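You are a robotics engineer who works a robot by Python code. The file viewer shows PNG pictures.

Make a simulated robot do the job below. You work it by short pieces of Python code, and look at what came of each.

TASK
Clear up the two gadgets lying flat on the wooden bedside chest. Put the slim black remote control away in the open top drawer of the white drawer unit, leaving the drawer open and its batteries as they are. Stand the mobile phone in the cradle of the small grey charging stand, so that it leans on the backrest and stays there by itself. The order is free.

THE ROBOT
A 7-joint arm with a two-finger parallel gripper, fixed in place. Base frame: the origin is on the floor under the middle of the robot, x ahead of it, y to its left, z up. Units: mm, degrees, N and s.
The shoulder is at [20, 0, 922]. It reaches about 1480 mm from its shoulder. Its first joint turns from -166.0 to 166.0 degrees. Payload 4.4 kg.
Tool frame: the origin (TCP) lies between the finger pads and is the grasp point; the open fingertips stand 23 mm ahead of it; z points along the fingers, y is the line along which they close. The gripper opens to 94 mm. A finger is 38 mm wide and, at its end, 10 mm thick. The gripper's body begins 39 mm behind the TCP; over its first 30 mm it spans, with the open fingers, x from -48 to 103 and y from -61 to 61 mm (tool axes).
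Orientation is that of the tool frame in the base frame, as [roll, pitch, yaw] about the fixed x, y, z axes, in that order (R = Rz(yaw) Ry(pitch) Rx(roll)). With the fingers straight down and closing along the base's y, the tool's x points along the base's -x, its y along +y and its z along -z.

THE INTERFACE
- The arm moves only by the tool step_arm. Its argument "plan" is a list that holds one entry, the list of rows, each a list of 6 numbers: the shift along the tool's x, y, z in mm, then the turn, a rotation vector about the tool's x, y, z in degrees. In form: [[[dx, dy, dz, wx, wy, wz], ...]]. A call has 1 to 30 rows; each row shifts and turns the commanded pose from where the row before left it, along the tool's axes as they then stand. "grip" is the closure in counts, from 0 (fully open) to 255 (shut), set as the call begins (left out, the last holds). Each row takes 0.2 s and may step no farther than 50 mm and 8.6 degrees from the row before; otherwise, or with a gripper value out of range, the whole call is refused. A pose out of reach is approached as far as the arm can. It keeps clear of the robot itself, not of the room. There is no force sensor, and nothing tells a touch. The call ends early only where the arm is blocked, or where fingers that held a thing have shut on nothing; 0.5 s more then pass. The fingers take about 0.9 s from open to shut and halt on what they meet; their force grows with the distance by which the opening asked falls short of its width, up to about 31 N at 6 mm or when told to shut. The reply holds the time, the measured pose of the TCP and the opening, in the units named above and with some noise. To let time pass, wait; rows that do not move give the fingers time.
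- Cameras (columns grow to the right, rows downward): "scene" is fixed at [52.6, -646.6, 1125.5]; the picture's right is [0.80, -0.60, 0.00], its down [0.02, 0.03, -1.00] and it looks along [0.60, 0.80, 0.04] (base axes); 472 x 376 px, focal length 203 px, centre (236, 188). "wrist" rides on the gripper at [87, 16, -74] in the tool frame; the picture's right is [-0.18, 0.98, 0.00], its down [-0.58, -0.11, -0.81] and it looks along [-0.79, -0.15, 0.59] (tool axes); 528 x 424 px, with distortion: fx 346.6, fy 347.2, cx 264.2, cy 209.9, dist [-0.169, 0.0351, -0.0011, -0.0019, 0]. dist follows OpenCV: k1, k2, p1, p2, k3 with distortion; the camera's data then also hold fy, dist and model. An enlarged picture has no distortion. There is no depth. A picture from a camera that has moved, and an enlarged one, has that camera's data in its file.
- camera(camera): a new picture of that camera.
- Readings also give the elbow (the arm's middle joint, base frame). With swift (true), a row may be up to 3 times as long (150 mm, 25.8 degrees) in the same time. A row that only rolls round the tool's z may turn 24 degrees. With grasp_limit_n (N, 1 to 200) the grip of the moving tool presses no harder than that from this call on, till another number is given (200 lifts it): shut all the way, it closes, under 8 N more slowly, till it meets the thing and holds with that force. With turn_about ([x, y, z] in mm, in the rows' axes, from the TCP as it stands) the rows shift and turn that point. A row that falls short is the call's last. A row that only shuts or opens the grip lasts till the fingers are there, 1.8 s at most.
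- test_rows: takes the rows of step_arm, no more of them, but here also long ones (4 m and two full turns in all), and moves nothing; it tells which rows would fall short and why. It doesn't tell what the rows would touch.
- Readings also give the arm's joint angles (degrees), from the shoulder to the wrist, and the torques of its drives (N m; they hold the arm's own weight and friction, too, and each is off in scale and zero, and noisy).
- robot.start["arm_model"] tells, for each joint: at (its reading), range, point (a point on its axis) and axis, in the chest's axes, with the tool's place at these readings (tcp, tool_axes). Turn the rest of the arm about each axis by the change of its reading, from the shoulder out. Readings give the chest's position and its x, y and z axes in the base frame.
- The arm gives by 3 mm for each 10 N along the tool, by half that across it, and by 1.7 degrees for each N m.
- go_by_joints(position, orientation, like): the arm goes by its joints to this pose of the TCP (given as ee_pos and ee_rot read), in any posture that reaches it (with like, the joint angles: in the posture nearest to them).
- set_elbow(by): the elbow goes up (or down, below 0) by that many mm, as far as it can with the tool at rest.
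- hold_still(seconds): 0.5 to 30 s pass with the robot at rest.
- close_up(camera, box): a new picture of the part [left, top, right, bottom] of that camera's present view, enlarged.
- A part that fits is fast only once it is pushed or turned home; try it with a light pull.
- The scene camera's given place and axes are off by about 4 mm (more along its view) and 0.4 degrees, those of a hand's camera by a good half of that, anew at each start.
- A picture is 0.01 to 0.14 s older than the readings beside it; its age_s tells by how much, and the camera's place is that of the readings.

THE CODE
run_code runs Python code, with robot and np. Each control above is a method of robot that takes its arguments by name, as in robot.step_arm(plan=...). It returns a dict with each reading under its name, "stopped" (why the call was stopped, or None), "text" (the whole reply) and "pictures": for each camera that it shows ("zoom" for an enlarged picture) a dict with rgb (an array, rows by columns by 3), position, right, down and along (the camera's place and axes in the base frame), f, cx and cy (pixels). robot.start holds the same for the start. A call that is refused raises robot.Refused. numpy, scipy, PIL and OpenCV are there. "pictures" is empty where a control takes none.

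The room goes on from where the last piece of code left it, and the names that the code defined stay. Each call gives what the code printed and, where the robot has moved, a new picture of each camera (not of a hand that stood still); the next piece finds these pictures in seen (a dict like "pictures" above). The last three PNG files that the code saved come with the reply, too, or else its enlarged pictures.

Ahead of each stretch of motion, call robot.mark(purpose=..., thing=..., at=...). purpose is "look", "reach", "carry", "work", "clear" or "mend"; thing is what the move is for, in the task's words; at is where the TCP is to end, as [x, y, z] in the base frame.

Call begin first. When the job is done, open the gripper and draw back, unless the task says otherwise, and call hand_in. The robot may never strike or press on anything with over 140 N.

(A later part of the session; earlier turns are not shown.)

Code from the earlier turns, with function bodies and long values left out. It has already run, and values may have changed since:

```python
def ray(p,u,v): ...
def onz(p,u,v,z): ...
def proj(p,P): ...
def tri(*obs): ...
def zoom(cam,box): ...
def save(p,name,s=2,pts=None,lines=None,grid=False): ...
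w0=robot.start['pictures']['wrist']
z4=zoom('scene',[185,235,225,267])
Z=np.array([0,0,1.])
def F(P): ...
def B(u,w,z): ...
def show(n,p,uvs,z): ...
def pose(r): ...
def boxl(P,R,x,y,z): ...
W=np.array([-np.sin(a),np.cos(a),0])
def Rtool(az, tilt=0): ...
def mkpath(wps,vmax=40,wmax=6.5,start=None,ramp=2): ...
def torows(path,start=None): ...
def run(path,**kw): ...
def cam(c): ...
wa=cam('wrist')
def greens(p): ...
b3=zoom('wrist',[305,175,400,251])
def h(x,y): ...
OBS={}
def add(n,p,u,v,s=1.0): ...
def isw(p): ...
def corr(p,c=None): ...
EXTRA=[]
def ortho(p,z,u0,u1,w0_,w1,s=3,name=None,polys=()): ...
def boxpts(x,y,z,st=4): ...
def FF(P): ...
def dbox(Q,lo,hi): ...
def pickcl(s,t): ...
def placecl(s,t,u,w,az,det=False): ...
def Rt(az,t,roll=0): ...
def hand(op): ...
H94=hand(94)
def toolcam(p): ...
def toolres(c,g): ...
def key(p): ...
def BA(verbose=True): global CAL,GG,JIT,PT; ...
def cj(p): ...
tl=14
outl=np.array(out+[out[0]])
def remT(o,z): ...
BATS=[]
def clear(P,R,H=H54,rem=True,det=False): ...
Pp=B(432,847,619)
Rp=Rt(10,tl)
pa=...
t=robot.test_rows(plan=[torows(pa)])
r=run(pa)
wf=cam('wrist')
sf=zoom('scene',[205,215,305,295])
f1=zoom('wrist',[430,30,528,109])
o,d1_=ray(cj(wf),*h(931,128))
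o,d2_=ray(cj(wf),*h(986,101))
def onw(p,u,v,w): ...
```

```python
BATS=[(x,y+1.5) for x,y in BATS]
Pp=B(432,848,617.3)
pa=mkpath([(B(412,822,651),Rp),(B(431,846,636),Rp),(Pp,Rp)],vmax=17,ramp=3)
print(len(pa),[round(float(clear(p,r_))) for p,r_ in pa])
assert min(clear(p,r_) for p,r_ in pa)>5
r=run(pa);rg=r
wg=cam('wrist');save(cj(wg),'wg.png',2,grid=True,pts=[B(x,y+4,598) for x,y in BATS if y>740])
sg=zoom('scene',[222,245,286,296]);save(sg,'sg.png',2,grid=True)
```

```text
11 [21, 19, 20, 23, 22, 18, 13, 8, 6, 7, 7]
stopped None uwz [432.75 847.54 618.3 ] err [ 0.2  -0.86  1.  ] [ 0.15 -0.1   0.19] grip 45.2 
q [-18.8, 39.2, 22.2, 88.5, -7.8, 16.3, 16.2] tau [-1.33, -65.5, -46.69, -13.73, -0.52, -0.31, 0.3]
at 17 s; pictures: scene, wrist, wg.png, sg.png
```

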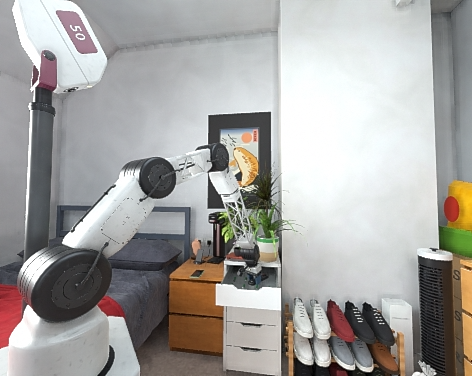

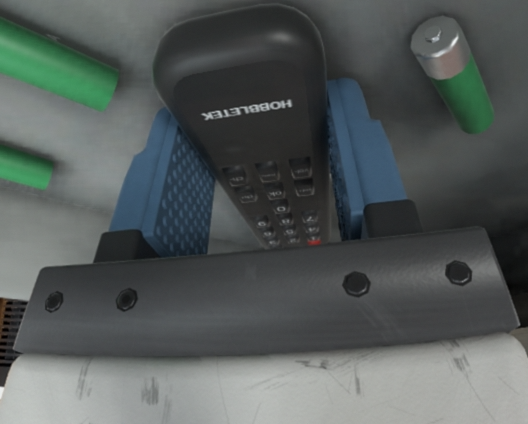

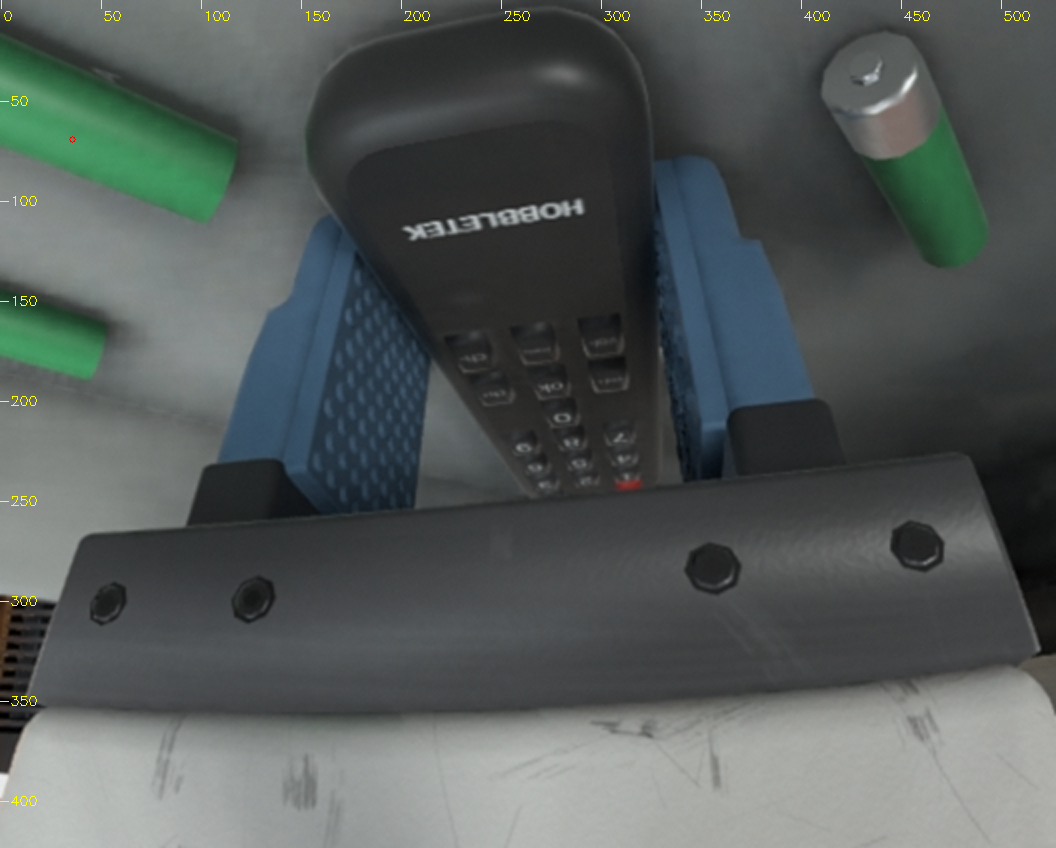

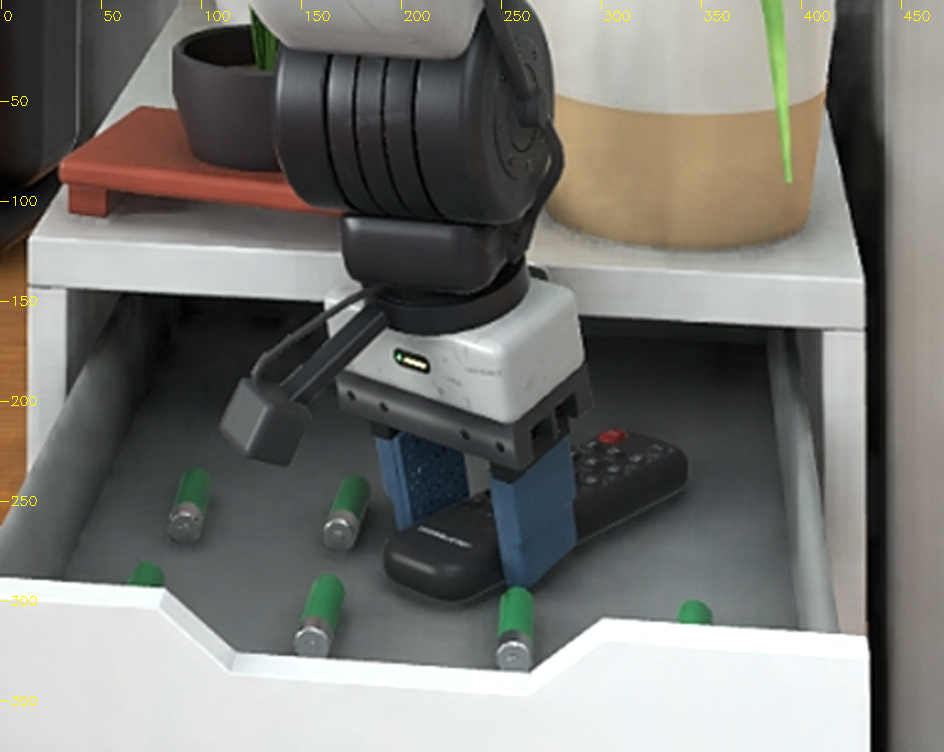

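```python
add('btip8',wg,*h(866,67),1)
robot.mark(purpose='clear',thing='slim black remote control',at=B(405,805,690).tolist())
pa=[(Pp-Z*0.7,Rp)]*5
up=mkpath([(B(428,842,642),Rp),(B(405,805,690),Rp)],vmax=22,start=[Pp-Z*0.7,Rp])
H58=hand(58)
print([round(float(clear(p,r_,H58,False))) for p,r_ in pa+up])
r=run(pa+up,grip=101)
wh=cam('wrist');save(wh,'wh.png',2,grid=True)
sh=zoom('scene',[222,245,286,296]);save(sh,'sh.png',2,grid=True)
```

```text
[7, 7, 7, 7, 7, 7, 8, 14, 22, 33, 42, 45]
stopped None uwz [405.67 803.63 689.6 ] err [-0.5  -1.44 -0.4 ] [ 0.15 -0.1   0.19] grip 56.2 
q [-19.1, 31.1, 22.8, 95.2, -7.7, 17.0, 16.4] tau [-1.72, -57.42, -44.54, -14.02, -0.5, -0.06, 0.25]
at 21 s; pictures: scene, wrist, wh.png, sh.png
```

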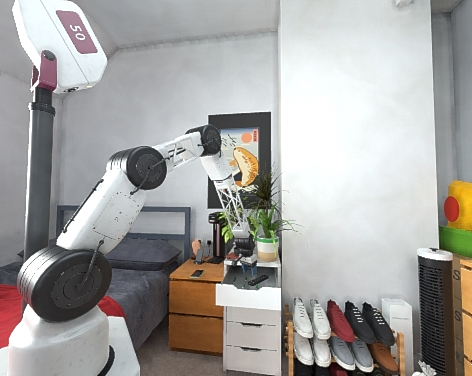

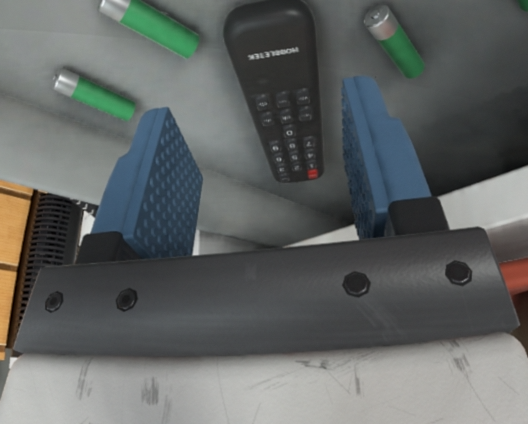

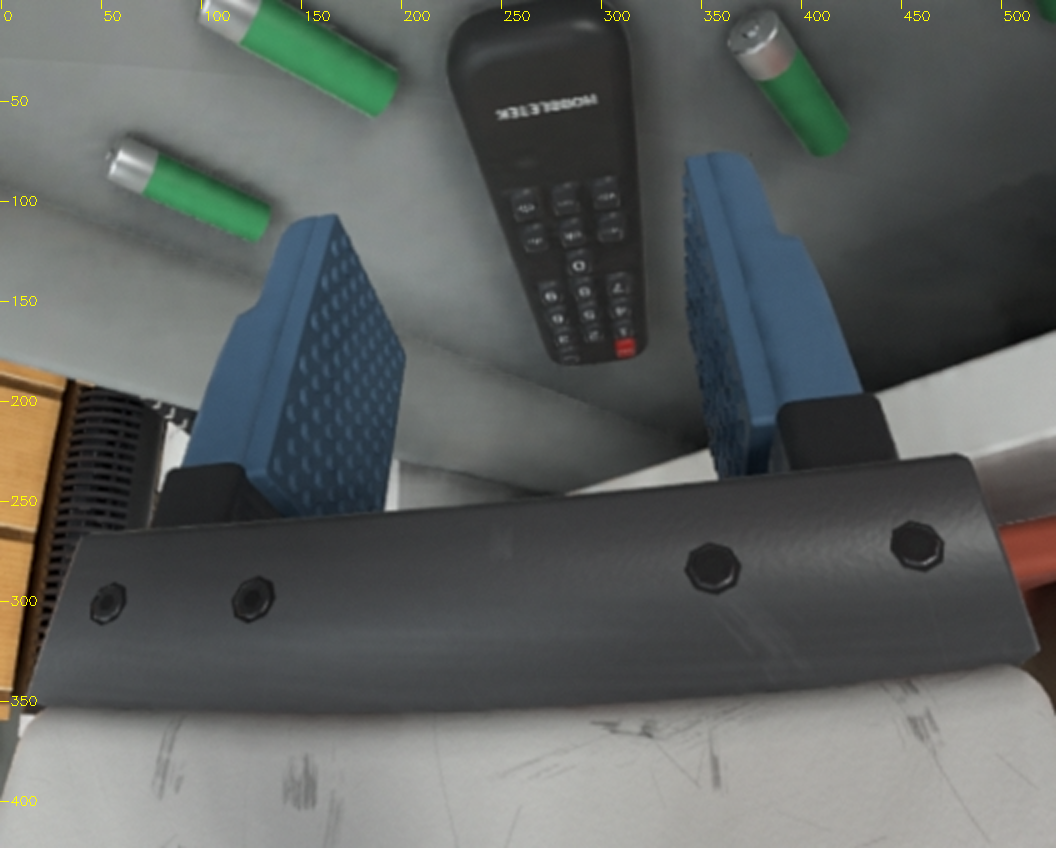

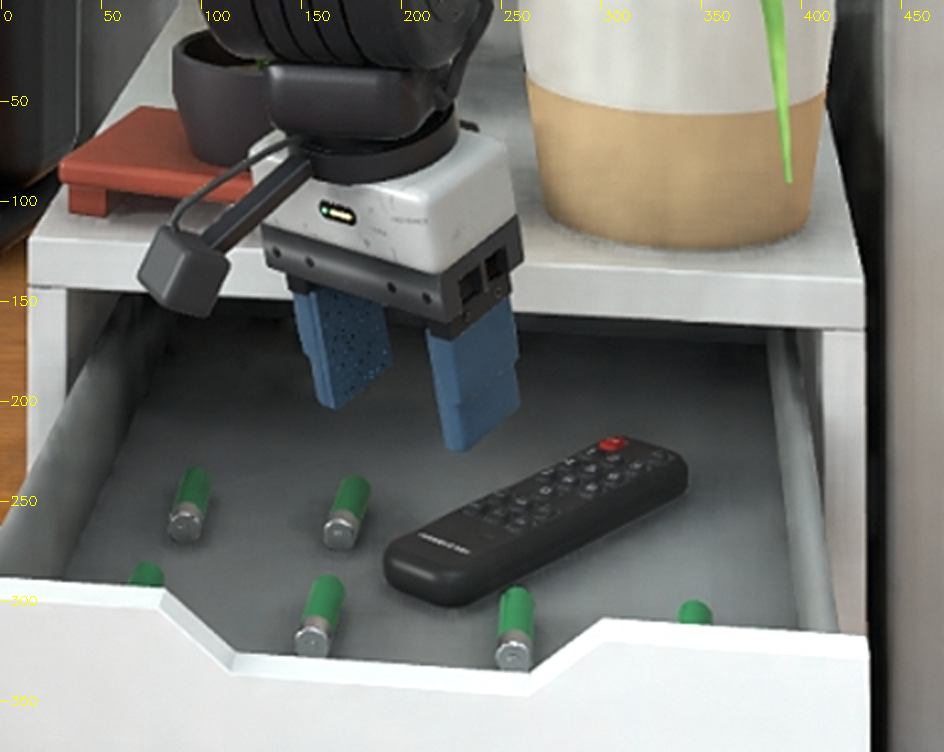

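```python
add('btip8',wh,*h(748,34),1);add('btip7',wh,*h(110,160),1.2)
pa=mkpath([(B(290,795,738),Rt(25,15)),(B(130,850,748),Rt(44,17)),(B(22,1000,730),Rt(56,19))],vmax=38,ramp=3)
print(len(pa),[round(float(clear(p,r_,H94,False))) for p,r_ in pa])
t=robot.test_rows(plan=[torows(pa)]);print(t['text'])
assert min(clear(p,r_,H94,False) for p,r_ in pa)>15 and 'every row' in t['text']
robot.mark(purpose='reach',thing='mobile phone',at=B(4,1045,575).tolist())
r=run(pa,grip=0);ri=r
wi=cam('wrist');save(cj(wi),'wi.png',2,grid=True,pts=[PT[k] for k in('ph_fr','ph_fl','led','br_br','br_bl')])
```

```text
16 [36, 41, 36, 39, 48, 54, 52, 56, 46, 59, 81, 100, 119, 134, 141, 143]
every row is in reach
stopped None uwz [ 23.55 999.92 730.3 ] err [ 1.04 -1.15  0.3 ] [ 0.23 -0.1   0.09] grip 94.0 
q [-43.9, 35.5, 19.3, 86.4, 10.7, 20.4, -21.4] tau [-0.98, -63.56, -46.79, -16.58, -0.35, -0.29, 0.25]
at 24 s; pictures: scene, wrist, wi.png
```

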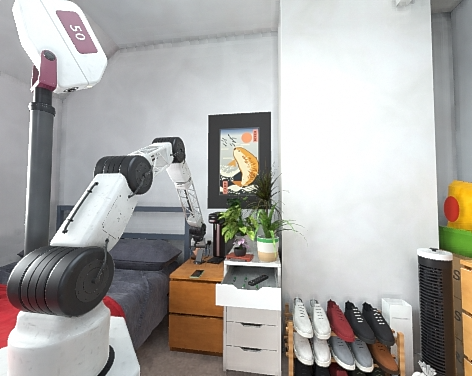

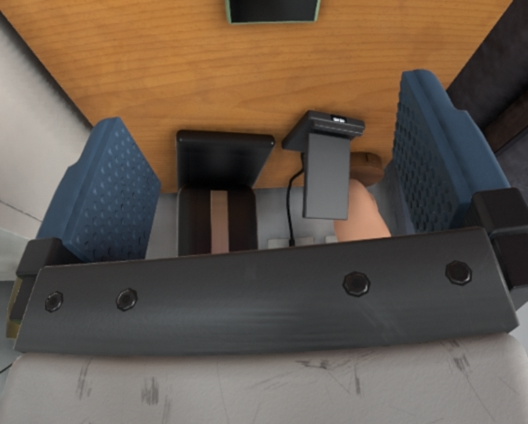

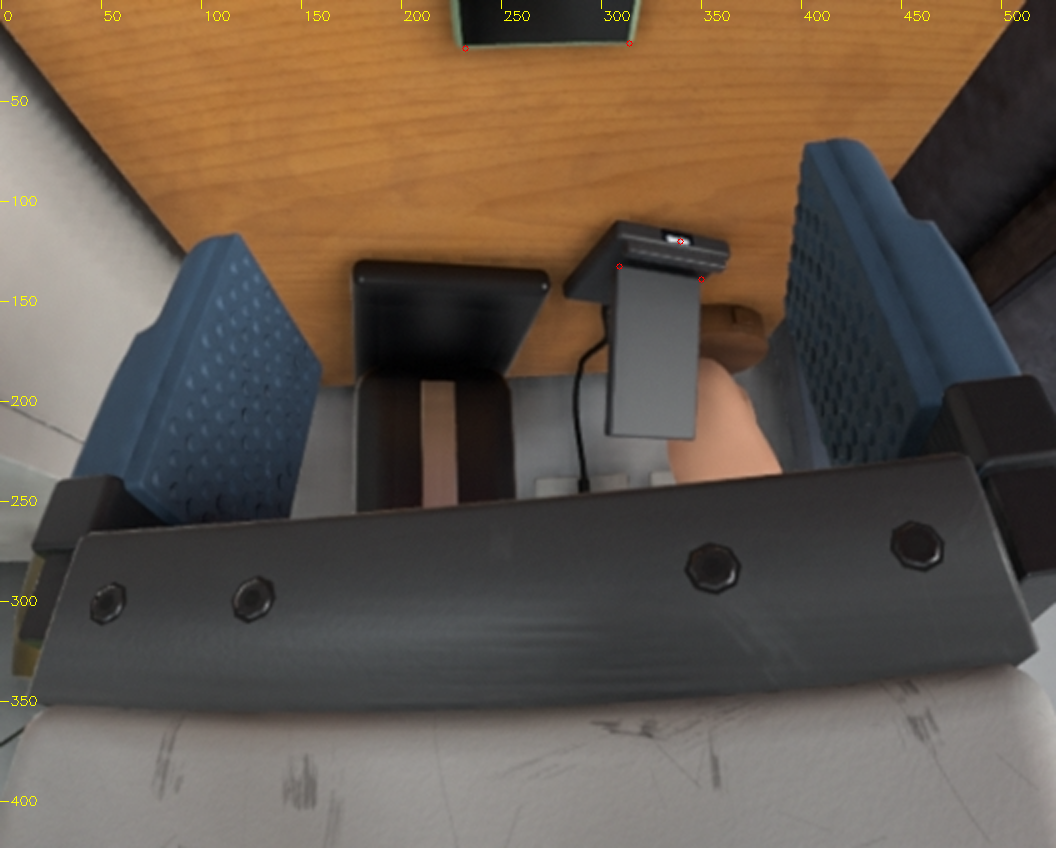

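```python
i1=zoom('wrist',[280,95,368,166]);i2=zoom('wrist',[280,160,368,231]);i3=zoom('wrist',[215,0,335,96])
def bright(p,g=.6):
    q=dict(p);q['rgb']=(255*(p['rgb']/255.)**g).astype(np.uint8);return q
save(bright(i1),'i1.png',2,grid=True);save(i2,'i2.png',2,grid=True);save(i3,'i3.png',2,grid=True)
```

```text
at 24 s; pictures: i1.png, i2.png, i3.png
```

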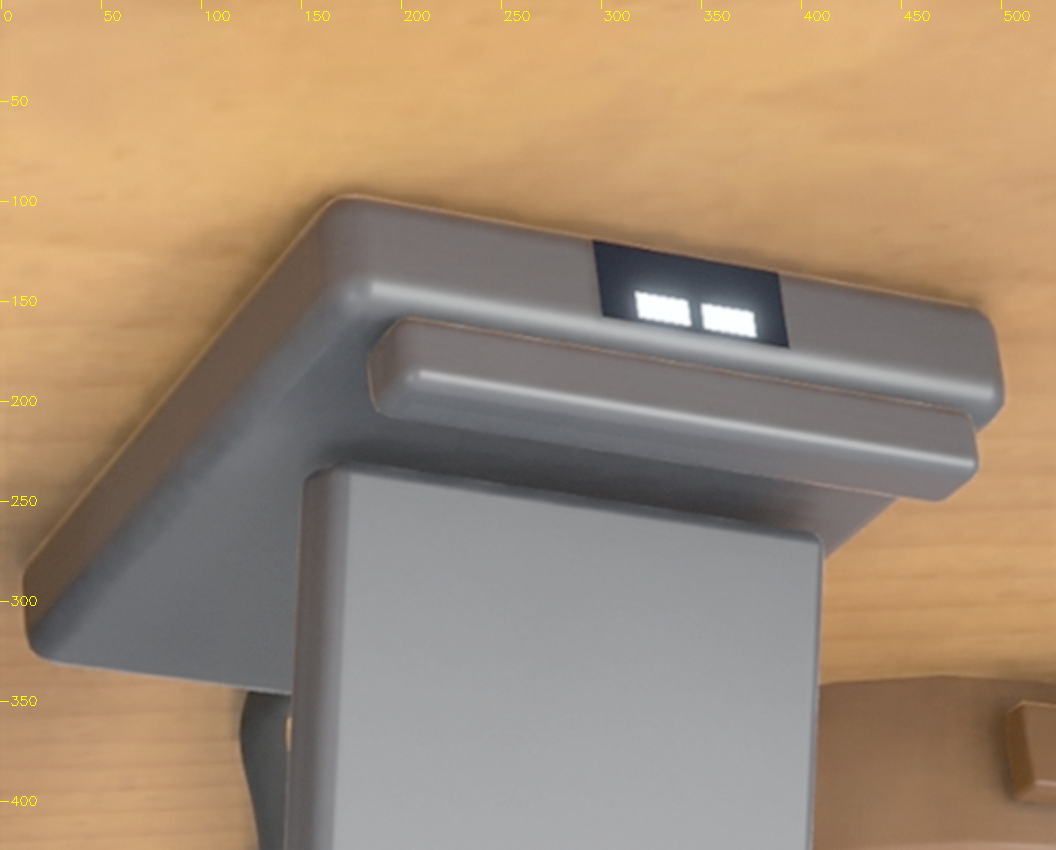

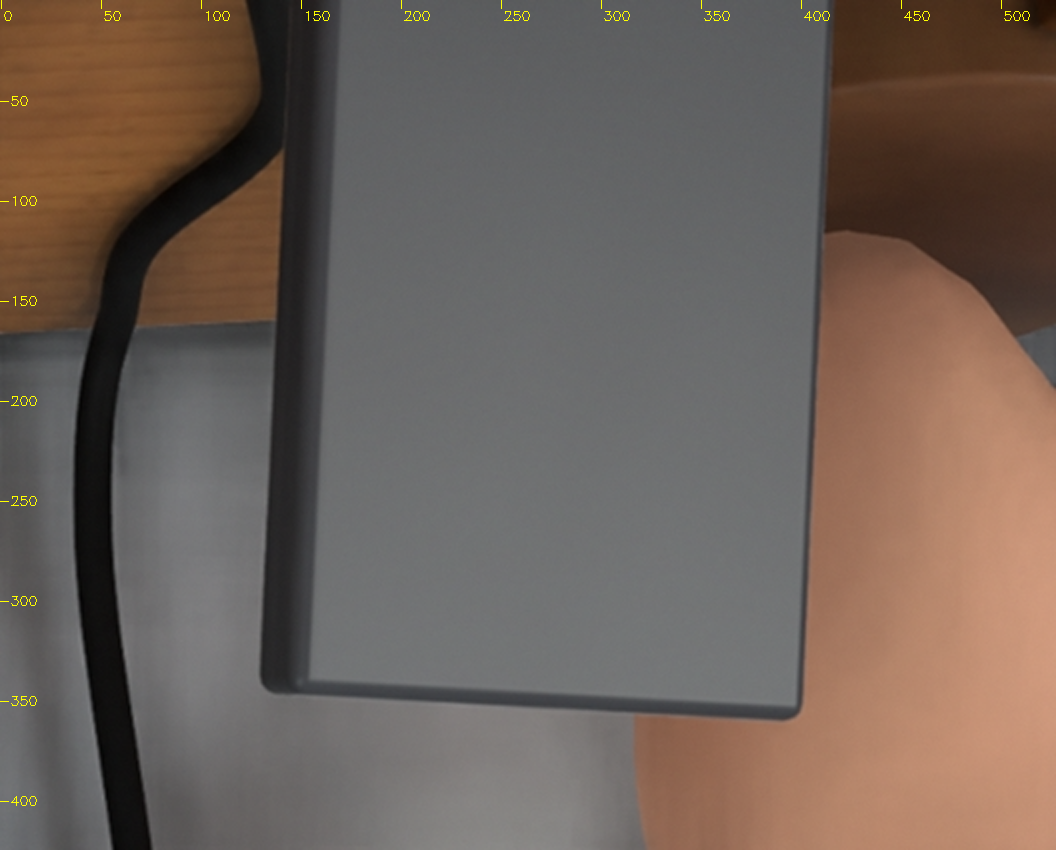

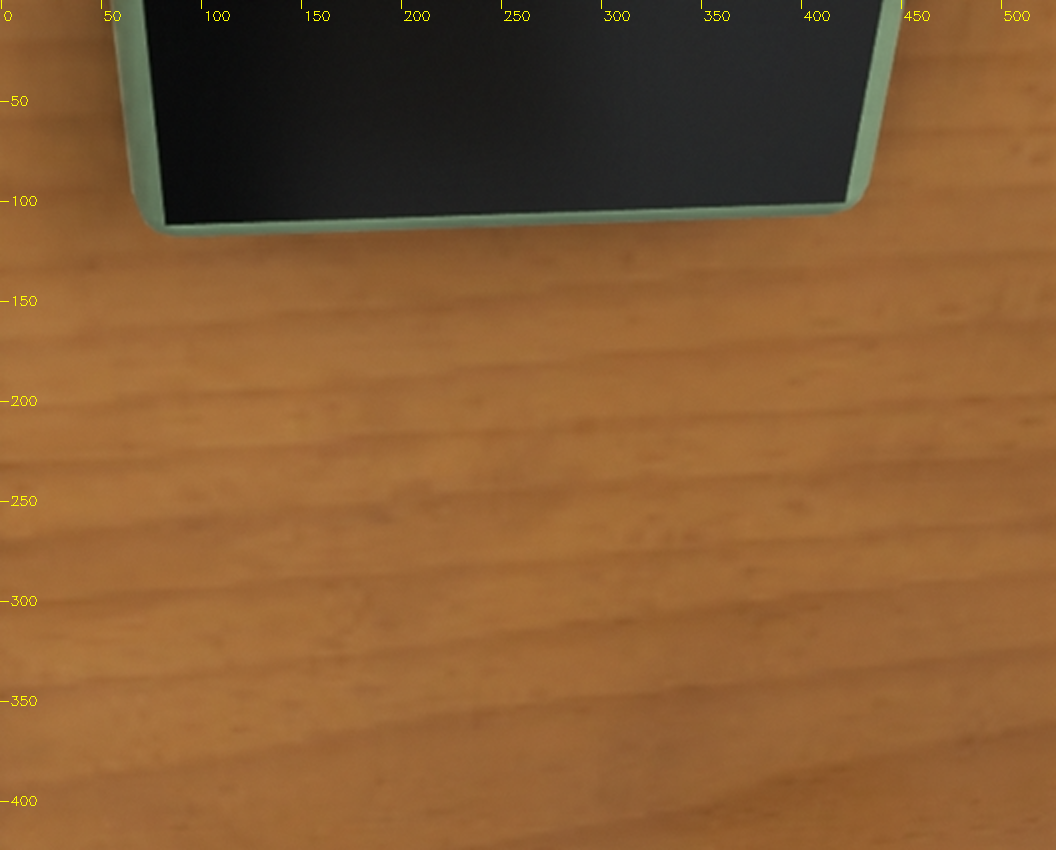

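```python
save(bright(b3),'b3.png',2,grid=True)
def crop(p,x0,y0,x1,y1):
    q=dict(p);q['rgb']=p['rgb'][y0:y1,x0:x1];q['cx']=p['cx']-x0;q['cy']=p['cy']-y0;return q
z4c=crop(z4,80,150,260,360);save(bright(z4c),'z4c.png',5,grid=True)
```

```text
at 24 s; pictures: b3.png, z4c.png
```

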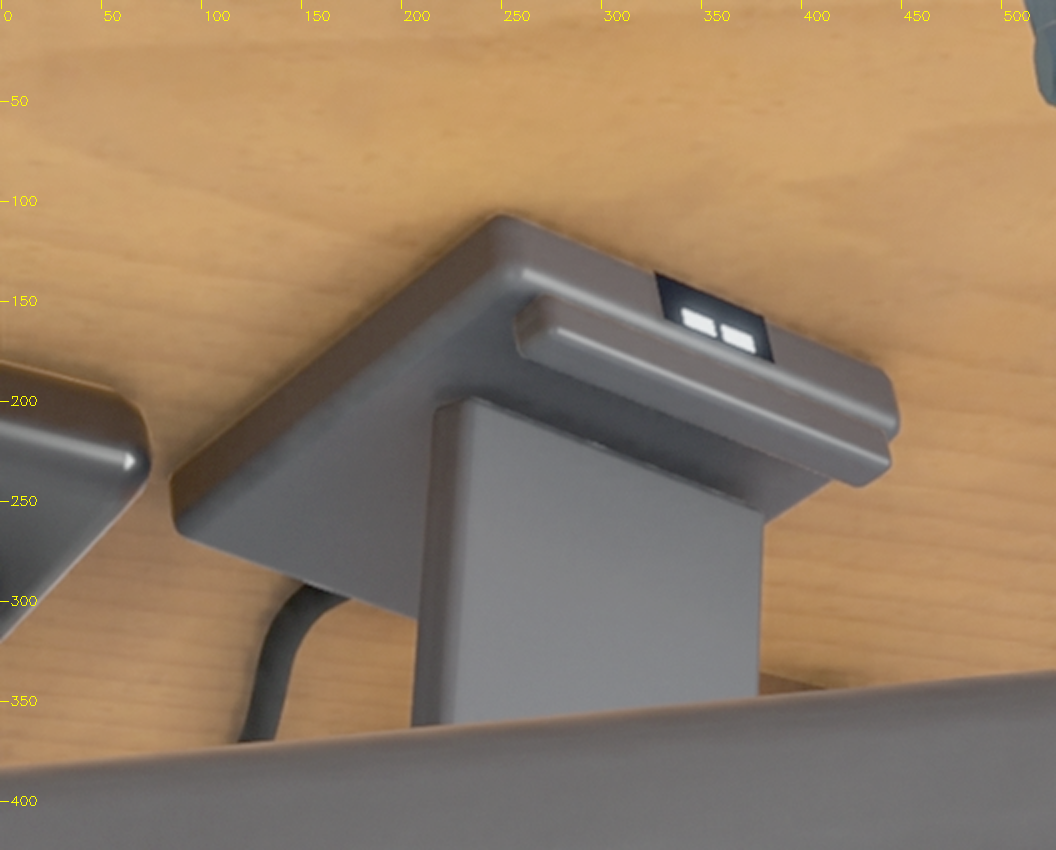

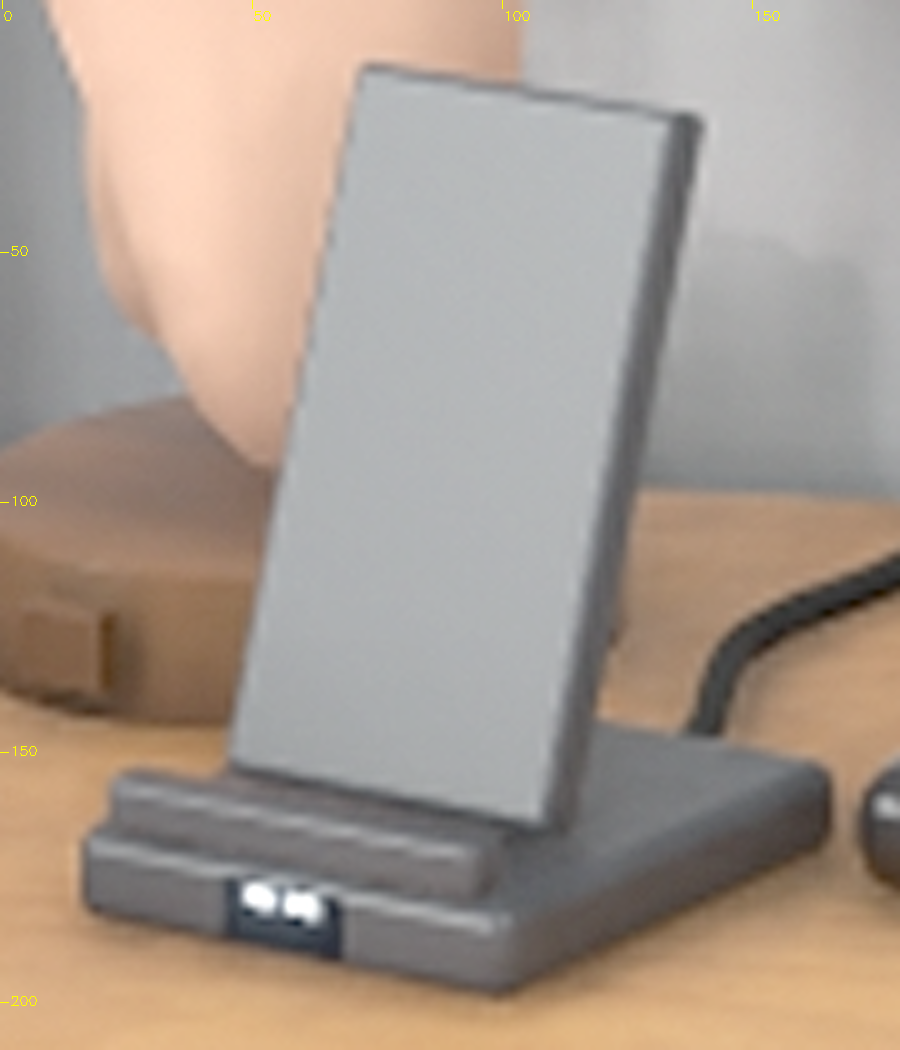

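```python
h5=lambda x,y:((x+.5)/5-.5,(y+.5)/5-.5)
OBS['br_br']=[];OBS['br_bl']=[]
for n,p,q,s in [('br_br',(351,474),(476,404),(541,823)),('br_bl',(817,541),(762,514),(233,763))]:
    add(n,i1,*h(*p),1.2);add(n,b3,*h(*q),1.5);add(n,z4c,*h5(*s),.8)
for n,p,s in [('br_tr',(309,680),(667,122)),('br_tl',(796,707),(364,71))]:
    add(n,i2,*h(*p),1.2);add(n,z4c,*h5(*s),.8)
for n,p,q in zip(['d_br','d_bl','d_tl','d_tr'],[(593,240),(778,273),(789,348),(603,315)],[(655,272),(764,317),(774,364),(665,318)]):
    add(n,i1,*h(*p),1);add(n,b3,*h(*q),1)
add('led',i1,*h(696,315),1);add('ph_fr',i3,*h(165,225),1);add('ph_fl',i3,*h(845,202),1)
def ex(c,X):
    e=X['br_br']-X['br_bl'];e2=X['br_tr']-X['br_tl'];upv=X['br_tr']-X['br_br'];en=e/np.linalg.norm(e)
    return np.r_[e[2]/.2,(e-e2)/.2,en@upv/.2,en@((X['br_br']+X['br_bl'])/2-(X['d_br']+X['d_bl']+X['d_tr']+X['d_tl'])/4)/.3,(X['d_br']-X['d_bl'])[2]/.1,(X['d_tr']-X['d_tl'])[2]/.1,(X['d_tr']-X['d_br'])[:2]/.1,(X['d_tl']-X['d_bl'])[:2]/.1]
EXTRA.append(ex)
BA()
e=PT['br_br']-PT['br_bl']+PT['br_tr']-PT['br_tl'];e[2]=0;SE=e/np.linalg.norm(e);SN=np.cross(Z,SE)
azs=np.degrees(np.arctan2(SN[1],SN[0]));upv=PT['br_tr']+PT['br_tl']-PT['br_br']-PT['br_bl'];lean=np.degrees(np.arctan2(upv@SN,upv[2]))
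SO=(PT['br_br']+PT['br_bl'])/2;print('az',azs,'lean',lean,'len',np.linalg.norm(upv)/2,'wid',np.linalg.norm(e)/2,F(SO))
```

```text
cal [  1.13   1.53   4.04  -0.13  -0.25   0.01   4.13   0.12 -12.66  -0.01
   0.09  -0.16] 
sd [0.3  0.65 1.   0.11 0.11 0.09 2.22 2.17 4.06 0.08 0.09 0.13] cost 37.670055291041194 
g [ 18.4    1.03  22.3   25.75 -48.76  21.94  39.97] 
toolres [ 0.27  0.47 -1.    0.25 -0.19  0.19 -0.01  0.18  0.09  0.11 -0.4   0.36
 -1.52 -0.18  0.29 -0.45 -0.13 -0.36  0.78  0.33  0.23 -0.22  0.02 -0.14
 -0.04  0.13 -0.12] 
jit [[-0.56 -0.23  0.36  0.03 -0.17  0.01]
 [-0.03 -0.04 -0.1  -0.01  0.01 -0.04]
 [ 0.01  0.71 -0.   -0.04 -0.01  0.05]
 [-0.26  0.26  0.28 -0.02 -0.02 -0.  ]
 [ 0.94 -0.16 -0.49  0.03  0.08  0.01]
 [-0.32  0.11  0.04 -0.09 -0.02 -0.02]
 [-0.01 -0.05 -0.54 -0.    0.02  0.01]
 [ 0.14  0.05  0.66  0.02  0.   -0.04]
 [ 0.64  0.16 -0.05  0.01  0.04  0.06]]
bat1 [299.69 781.35 599.09] [2.32 1.49 3.65] [0.2, 0.3]
bat2 [447.64 678.33 598.93] [2.4  0.9  3.18] [0.1, 0.1]
bat5 [447.93 779.69 598.72] [3.51 0.76 3.65] [0.1, 0.1]
bat6 [306.31 881.17 598.73] [3.99 2.81 4.63] [0.0, 0.0]
bat7 [516.39 778.46 598.58] [4.24 0.94 3.81] [0.1, 0.1]
btip6 [306.93 849.89 596.47] [1.84 1.81 1.98] [1.1, 1.0, 1.2, 1.3]
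btip8 [371.54 852.59 596.64] [1.61 1.13 1.73] [0.9, 1.1, 3.9, 0.3, 1.6]
btip3 [371.4  750.97 595.78] [1.46 1.15 1.6 ] [0.4, 0.4]
btip5 [449.23 751.93 595.79] [1.35 0.74 1.35] [0.5, 0.6, 0.8, 0.5]
dfront [572.38 593.63 574.57] [1.86 1.28 1.76] [0.2, 0.3]
red [ 100.74 1142.95  568.67] [1.2  1.62 1.49] [0.1, 1.0]
logo [ 172.52 1028.77  566.4 ] [0.97 1.07 1.45] [0.4, 0.8, 1.4]
ph_nr [ 36.2 963.3 559.3] [0.73 0.95 1.  ] [0.2, 0.8]
ph_nl [-28.02 963.4  559.33] [0.79 1.09 1.02] [0.2, 0.4]
ph_fr [  36.63 1095.18  559.3 ] [0.74 1.07 1.  ] [1.3, 0.5, 0.9, 0.5]
ph_fl [ -27.57 1095.2   559.3 ] [0.73 1.18 1.02] [0.3, 0.7, 0.3, 0.2]
led [ -77.34 1241.33  560.79] [1.3  2.44 1.62] [0.2, 0.4, 0.1]
br_br [ -43.18 1252.84  570.31] [1.19 1.99 1.36] [0.7, 0.5, 0.3]
br_bl [ -96.01 1271.8   570.34] [1.16 2.24 1.36] [0.3, 0.2, 0.0]
logo2 [ 150.42 1078.02  566.37] [1.04 1.47 1.46] [0.1, 3.4, 0.2]
red2 [  79.19 1192.51  568.65] [1.28 2.05 1.48] [0.3, 3.5]
n0 [ 120.22 1137.33  569.86] [1.71 3.2  1.95] [0.2, 0.1]
n8 [ 113.07 1150.86  570.54] [1.75 3.36 1.89] [0.2, 0.1]
n9 [ 123.73 1156.55  570.16] [2.1  3.54 2.01] [0.1, 0.0]
n7 [ 101.49 1147.88  569.4 ] [1.48 3.23 1.81] [0.1, 0.1]
nok [ 127.8  1121.96  570.09] [1.68 3.06 2.03] [0.4, 0.2]
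btip7 [516.44 750.65 596.36] [2.36 1.44 2.21] [1.1, 0.7, 0.9, 0.6]
br_tr [ -33.45 1279.78  663.86] [1.36 2.13 1.14] [0.3, 0.4]
br_tl [ -86.29 1298.76  663.95] [1.29 2.34 1.15] [0.2, 0.3]
d_br [ -66.97 1237.56  554.09] [1.11 2.04 1.43] [0.1, 0.3]
d_bl [ -87.35 1245.1   554.07] [1.1  2.14 1.43] [0.2, 0.3]
d_tl [ -87.35 1245.11  562.67] [1.1  2.14 1.4 ] [0.4, 0.5]
d_tr [ -66.97 1237.56  562.67] [1.11 2.04 1.4 ] [0.0, 0.3]
az 25.25455343489401 lean 17.02617637762265 len 97.86733874425764 wid 56.138889110582326 [ -69.6  1262.32  570.33]
at 24 s; pictures: none, as the robot has not moved
```

```python
def SF(P): Q=np.array(P)-SO;return np.array([Q@SE,Q@SN,P[2]])
def SB(e,n,z): return np.array([SO[0],SO[1],0])+e*SE+n*SN+z*Z
def line2(p,uv):
    o,dd=ray(cj(p),*uv);o=SF(o);return o[1:],np.array([dd@SN,dd[2]])
def isect(*Ls):
    A=np.zeros((2,2));b=np.zeros(2)
    for o,dd in Ls: dd=dd/np.linalg.norm(dd);M=np.eye(2)-np.outer(dd,dd);A+=M;b+=M@o
    return np.linalg.solve(A,b)
def nat(L,z): o,dd=L;return round(float(o[0]+dd[0]*(z-o[1])/dd[1]),1)
for n,p,q,s in [('base bottom',(480,217),(580,242),(400,973)),('lip front bottom',(620,351),(640,333),(400,884)),('lip hi',(620,407),(640,365),(400,842)),('lip back top',(620,451),(640,399),(190,773)),('rest bottom',(560,496),(600,443),(400,803)),('base back top',(200,680),(260,564),(760,750))]:
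    L=[line2(i1,h(*p)),line2(b3,h(*q)),line2(z4c,h5(*s))];print(n,isect(*L),isect(*L[:2]),'z551',[nat(l,551) for l in L],'z566',[nat(l,566) for l in L],'z574',[nat(l,574) for l in L])
for n,o in [('lip hi R',[(i1,*h(415,374)),(b3,*h(555,331)),(z4c,*h5(478,853))]),('base hi R',[(i1,*h(362,288)),(b3,*h(517,272)),(z4c,*h5(503,922))])]:
    X,e=tri(*[(cj(p),u,v) for p,u,v in o]);print(n,SF(X),e)
RS=np.array([SE,SN,Z]).T;O=SB(0,0,0)
M=boxl(O,RS,(-38,38),(-22,58),(551,566))+boxl(O,RS,(-33,33),(-21,-13.5),(566,574.5))+[[PT[k] for k in('br_br','br_bl','br_tl','br_tr','br_br')]]
save(bright(cj(i1)),'i1.png',2,lines=M);save(bright(cj(b3)),'b3.png',2,lines=M);save(bright(cj(z4c)),'z4c.png',5,lines=M)
```

```text
base bottom [-22.31 554.02] [-20.81 552.55] z551 [-18.8, -19.4, -14.7] z566 [-38.7, -32.7, -50.9] z574 [-49.3, -39.7, -70.3]
lip front bottom [-21.39 566.15] [-19.87 564.72] z551 [-0.5, -7.3, 16.4] z566 [-21.7, -21.0, -20.7] z574 [-33.0, -28.4, -40.4]
lip hi [-20.88 571.97] [-20.53 571.65] z551 [9.5, -1.2, 31.6] z566 [-12.3, -15.2, -5.9] z574 [-24.0, -22.7, -25.9]
lip back top [-17.1  574.49] [-16.64 574.07] z551 [17.8, 5.4, 42.1] z566 [-4.6, -8.9, 4.4] z574 [-16.5, -16.6, -15.8]
rest bottom [ -1.11 569.83] [ -2.61 571.14] z551 [28.4, 17.4, 46.0] z566 [5.3, 2.5, 8.1] z574 [-7.0, -5.4, -12.1]
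base back top [ 54.85 565.32] [ 54.73 565.42] z551 [80.3, 71.4, 92.1] z566 [53.7, 54.1, 53.1] z574 [39.5, 44.8, 32.2]
lip hi R [ 32.92 -21.43 572.56] [0.4, 0.2, 0.6]
base hi R [ 37.18 -20.63 563.25] [0.4, 0.0, 0.4]
at 24 s; pictures: i1.png, b3.png, z4c.png
```

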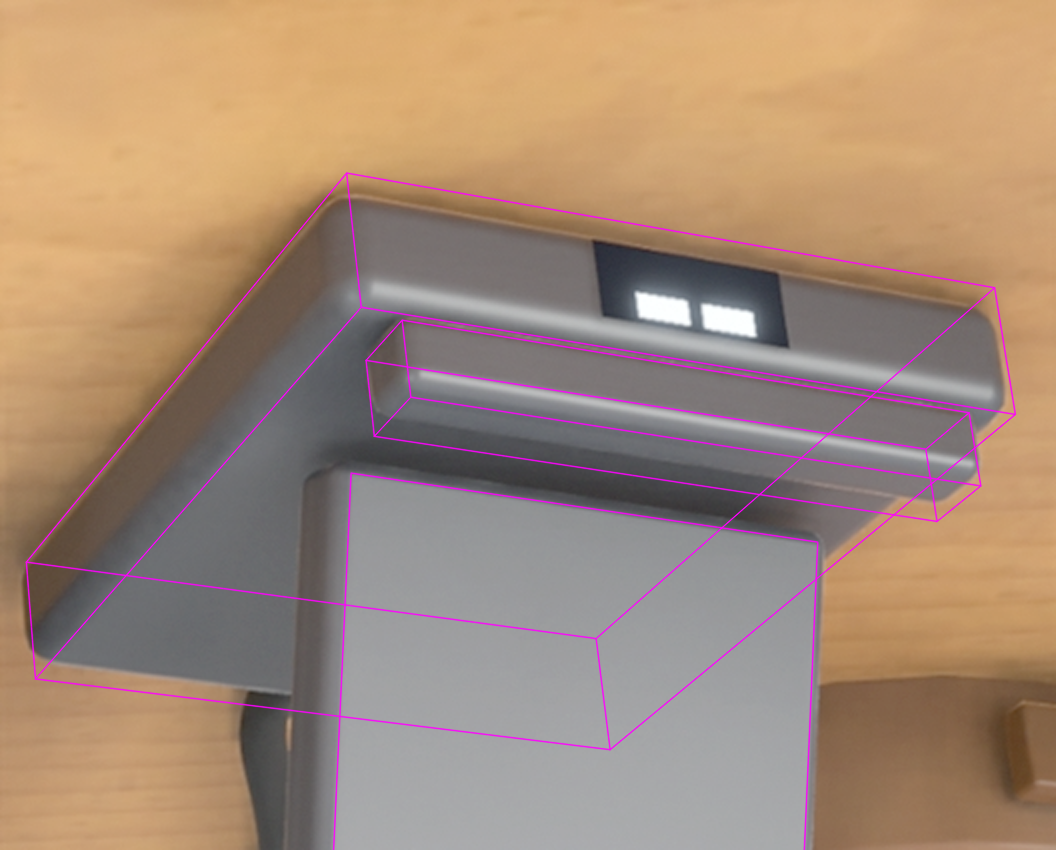

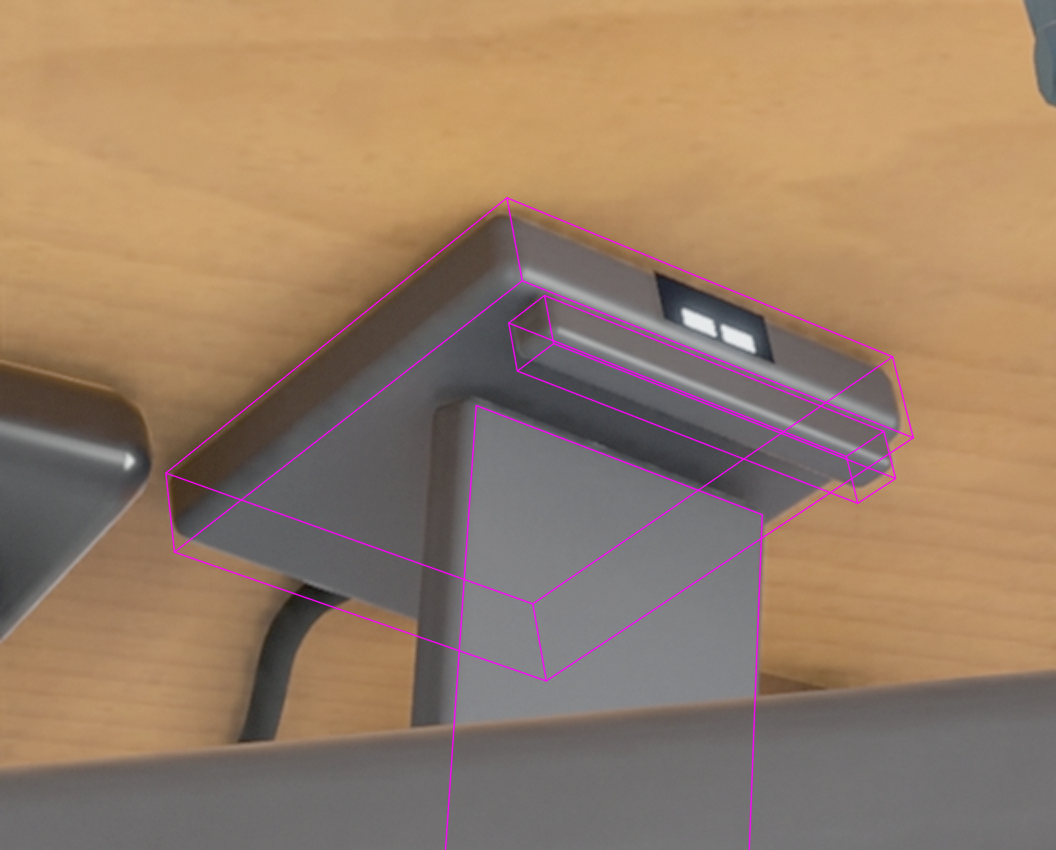

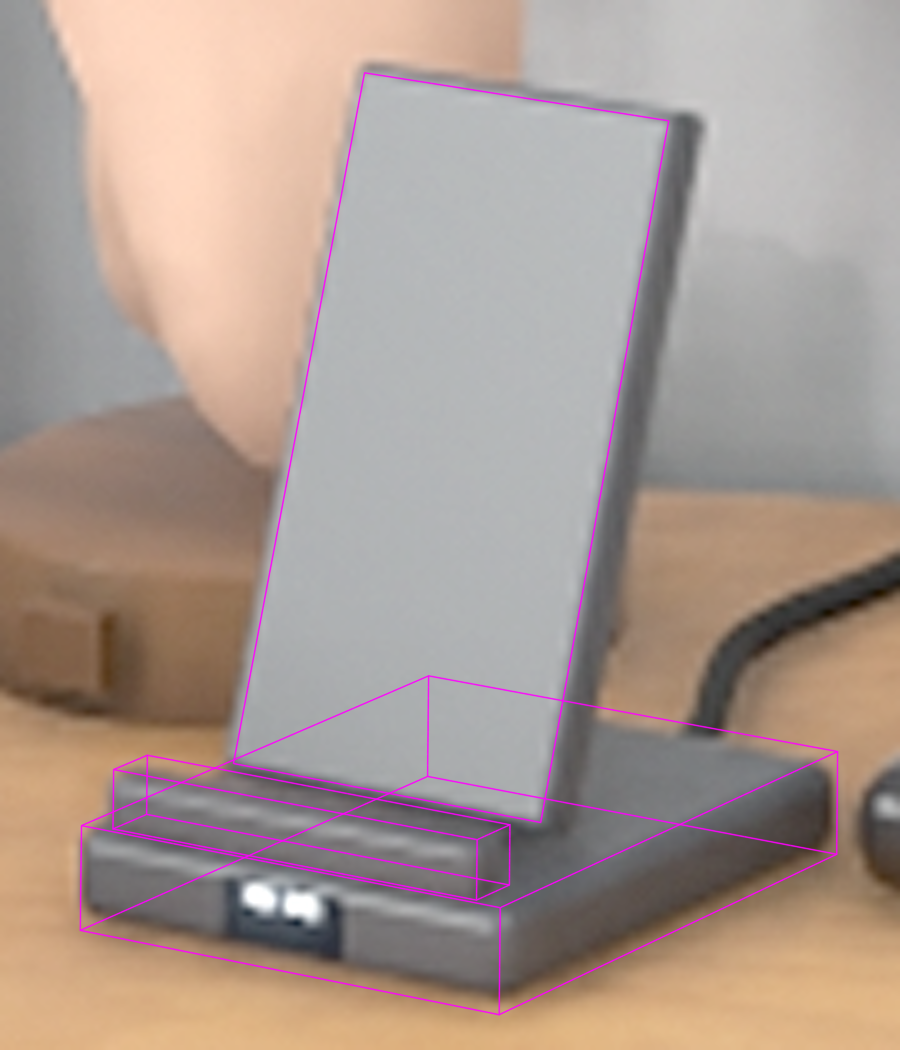

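```python
Rq=Rt(44.85,0);Pq=B(4.4,1050,575)
pa=mkpath([(B(5,1044,640),Rt(46,3)),(Pq+Z*24,Rq)],vmax=28,wmax=5,ramp=3)
# dry check of the later placing
Rs_=Rt(azs,90-lean);Ps_=SB(0,-2,566)+Rs_@[-90,0,-26]
later=mkpath([(Pq+Z*70,Rt(30,10)),(Ps_+Rs_@[-40,0,-40],Rs_),(Ps_,Rs_)],start=pa[-1],wmax=4.5)
t=robot.test_rows(plan=[torows([pa[-1]]+later)]);print(t)
r=run(pa);rj=r
wj=cam('wrist');save(cj(wj),'wj.png',2,grid=True,lines=[[PT[k]+W*(25 if 'n' in k else 0) for k in('ph_nr','ph_fr','ph_fl','ph_nl')]])
sj=zoom('scene',[184,255,228,290]);save(sj,'sj.png',2,grid=True)
```

```text
{'stopped': None, 'text': 'every row is in reach', 'every row is in reach': '', 'pictures': {}}
stopped None uwz [   5.73 1052.25  599.6 ] err [2.53 0.65 0.6 ] [-0.   -0.1  -0.05] grip 94.0 
q [-45.5, 51.5, 15.7, 72.3, -0.1, 40.5, 0.6] tau [-0.49, -72.77, -50.38, -17.2, -0.5, 0.04, 0.27]
at 26 s; pictures: scene, wrist, wj.png, sj.png
```

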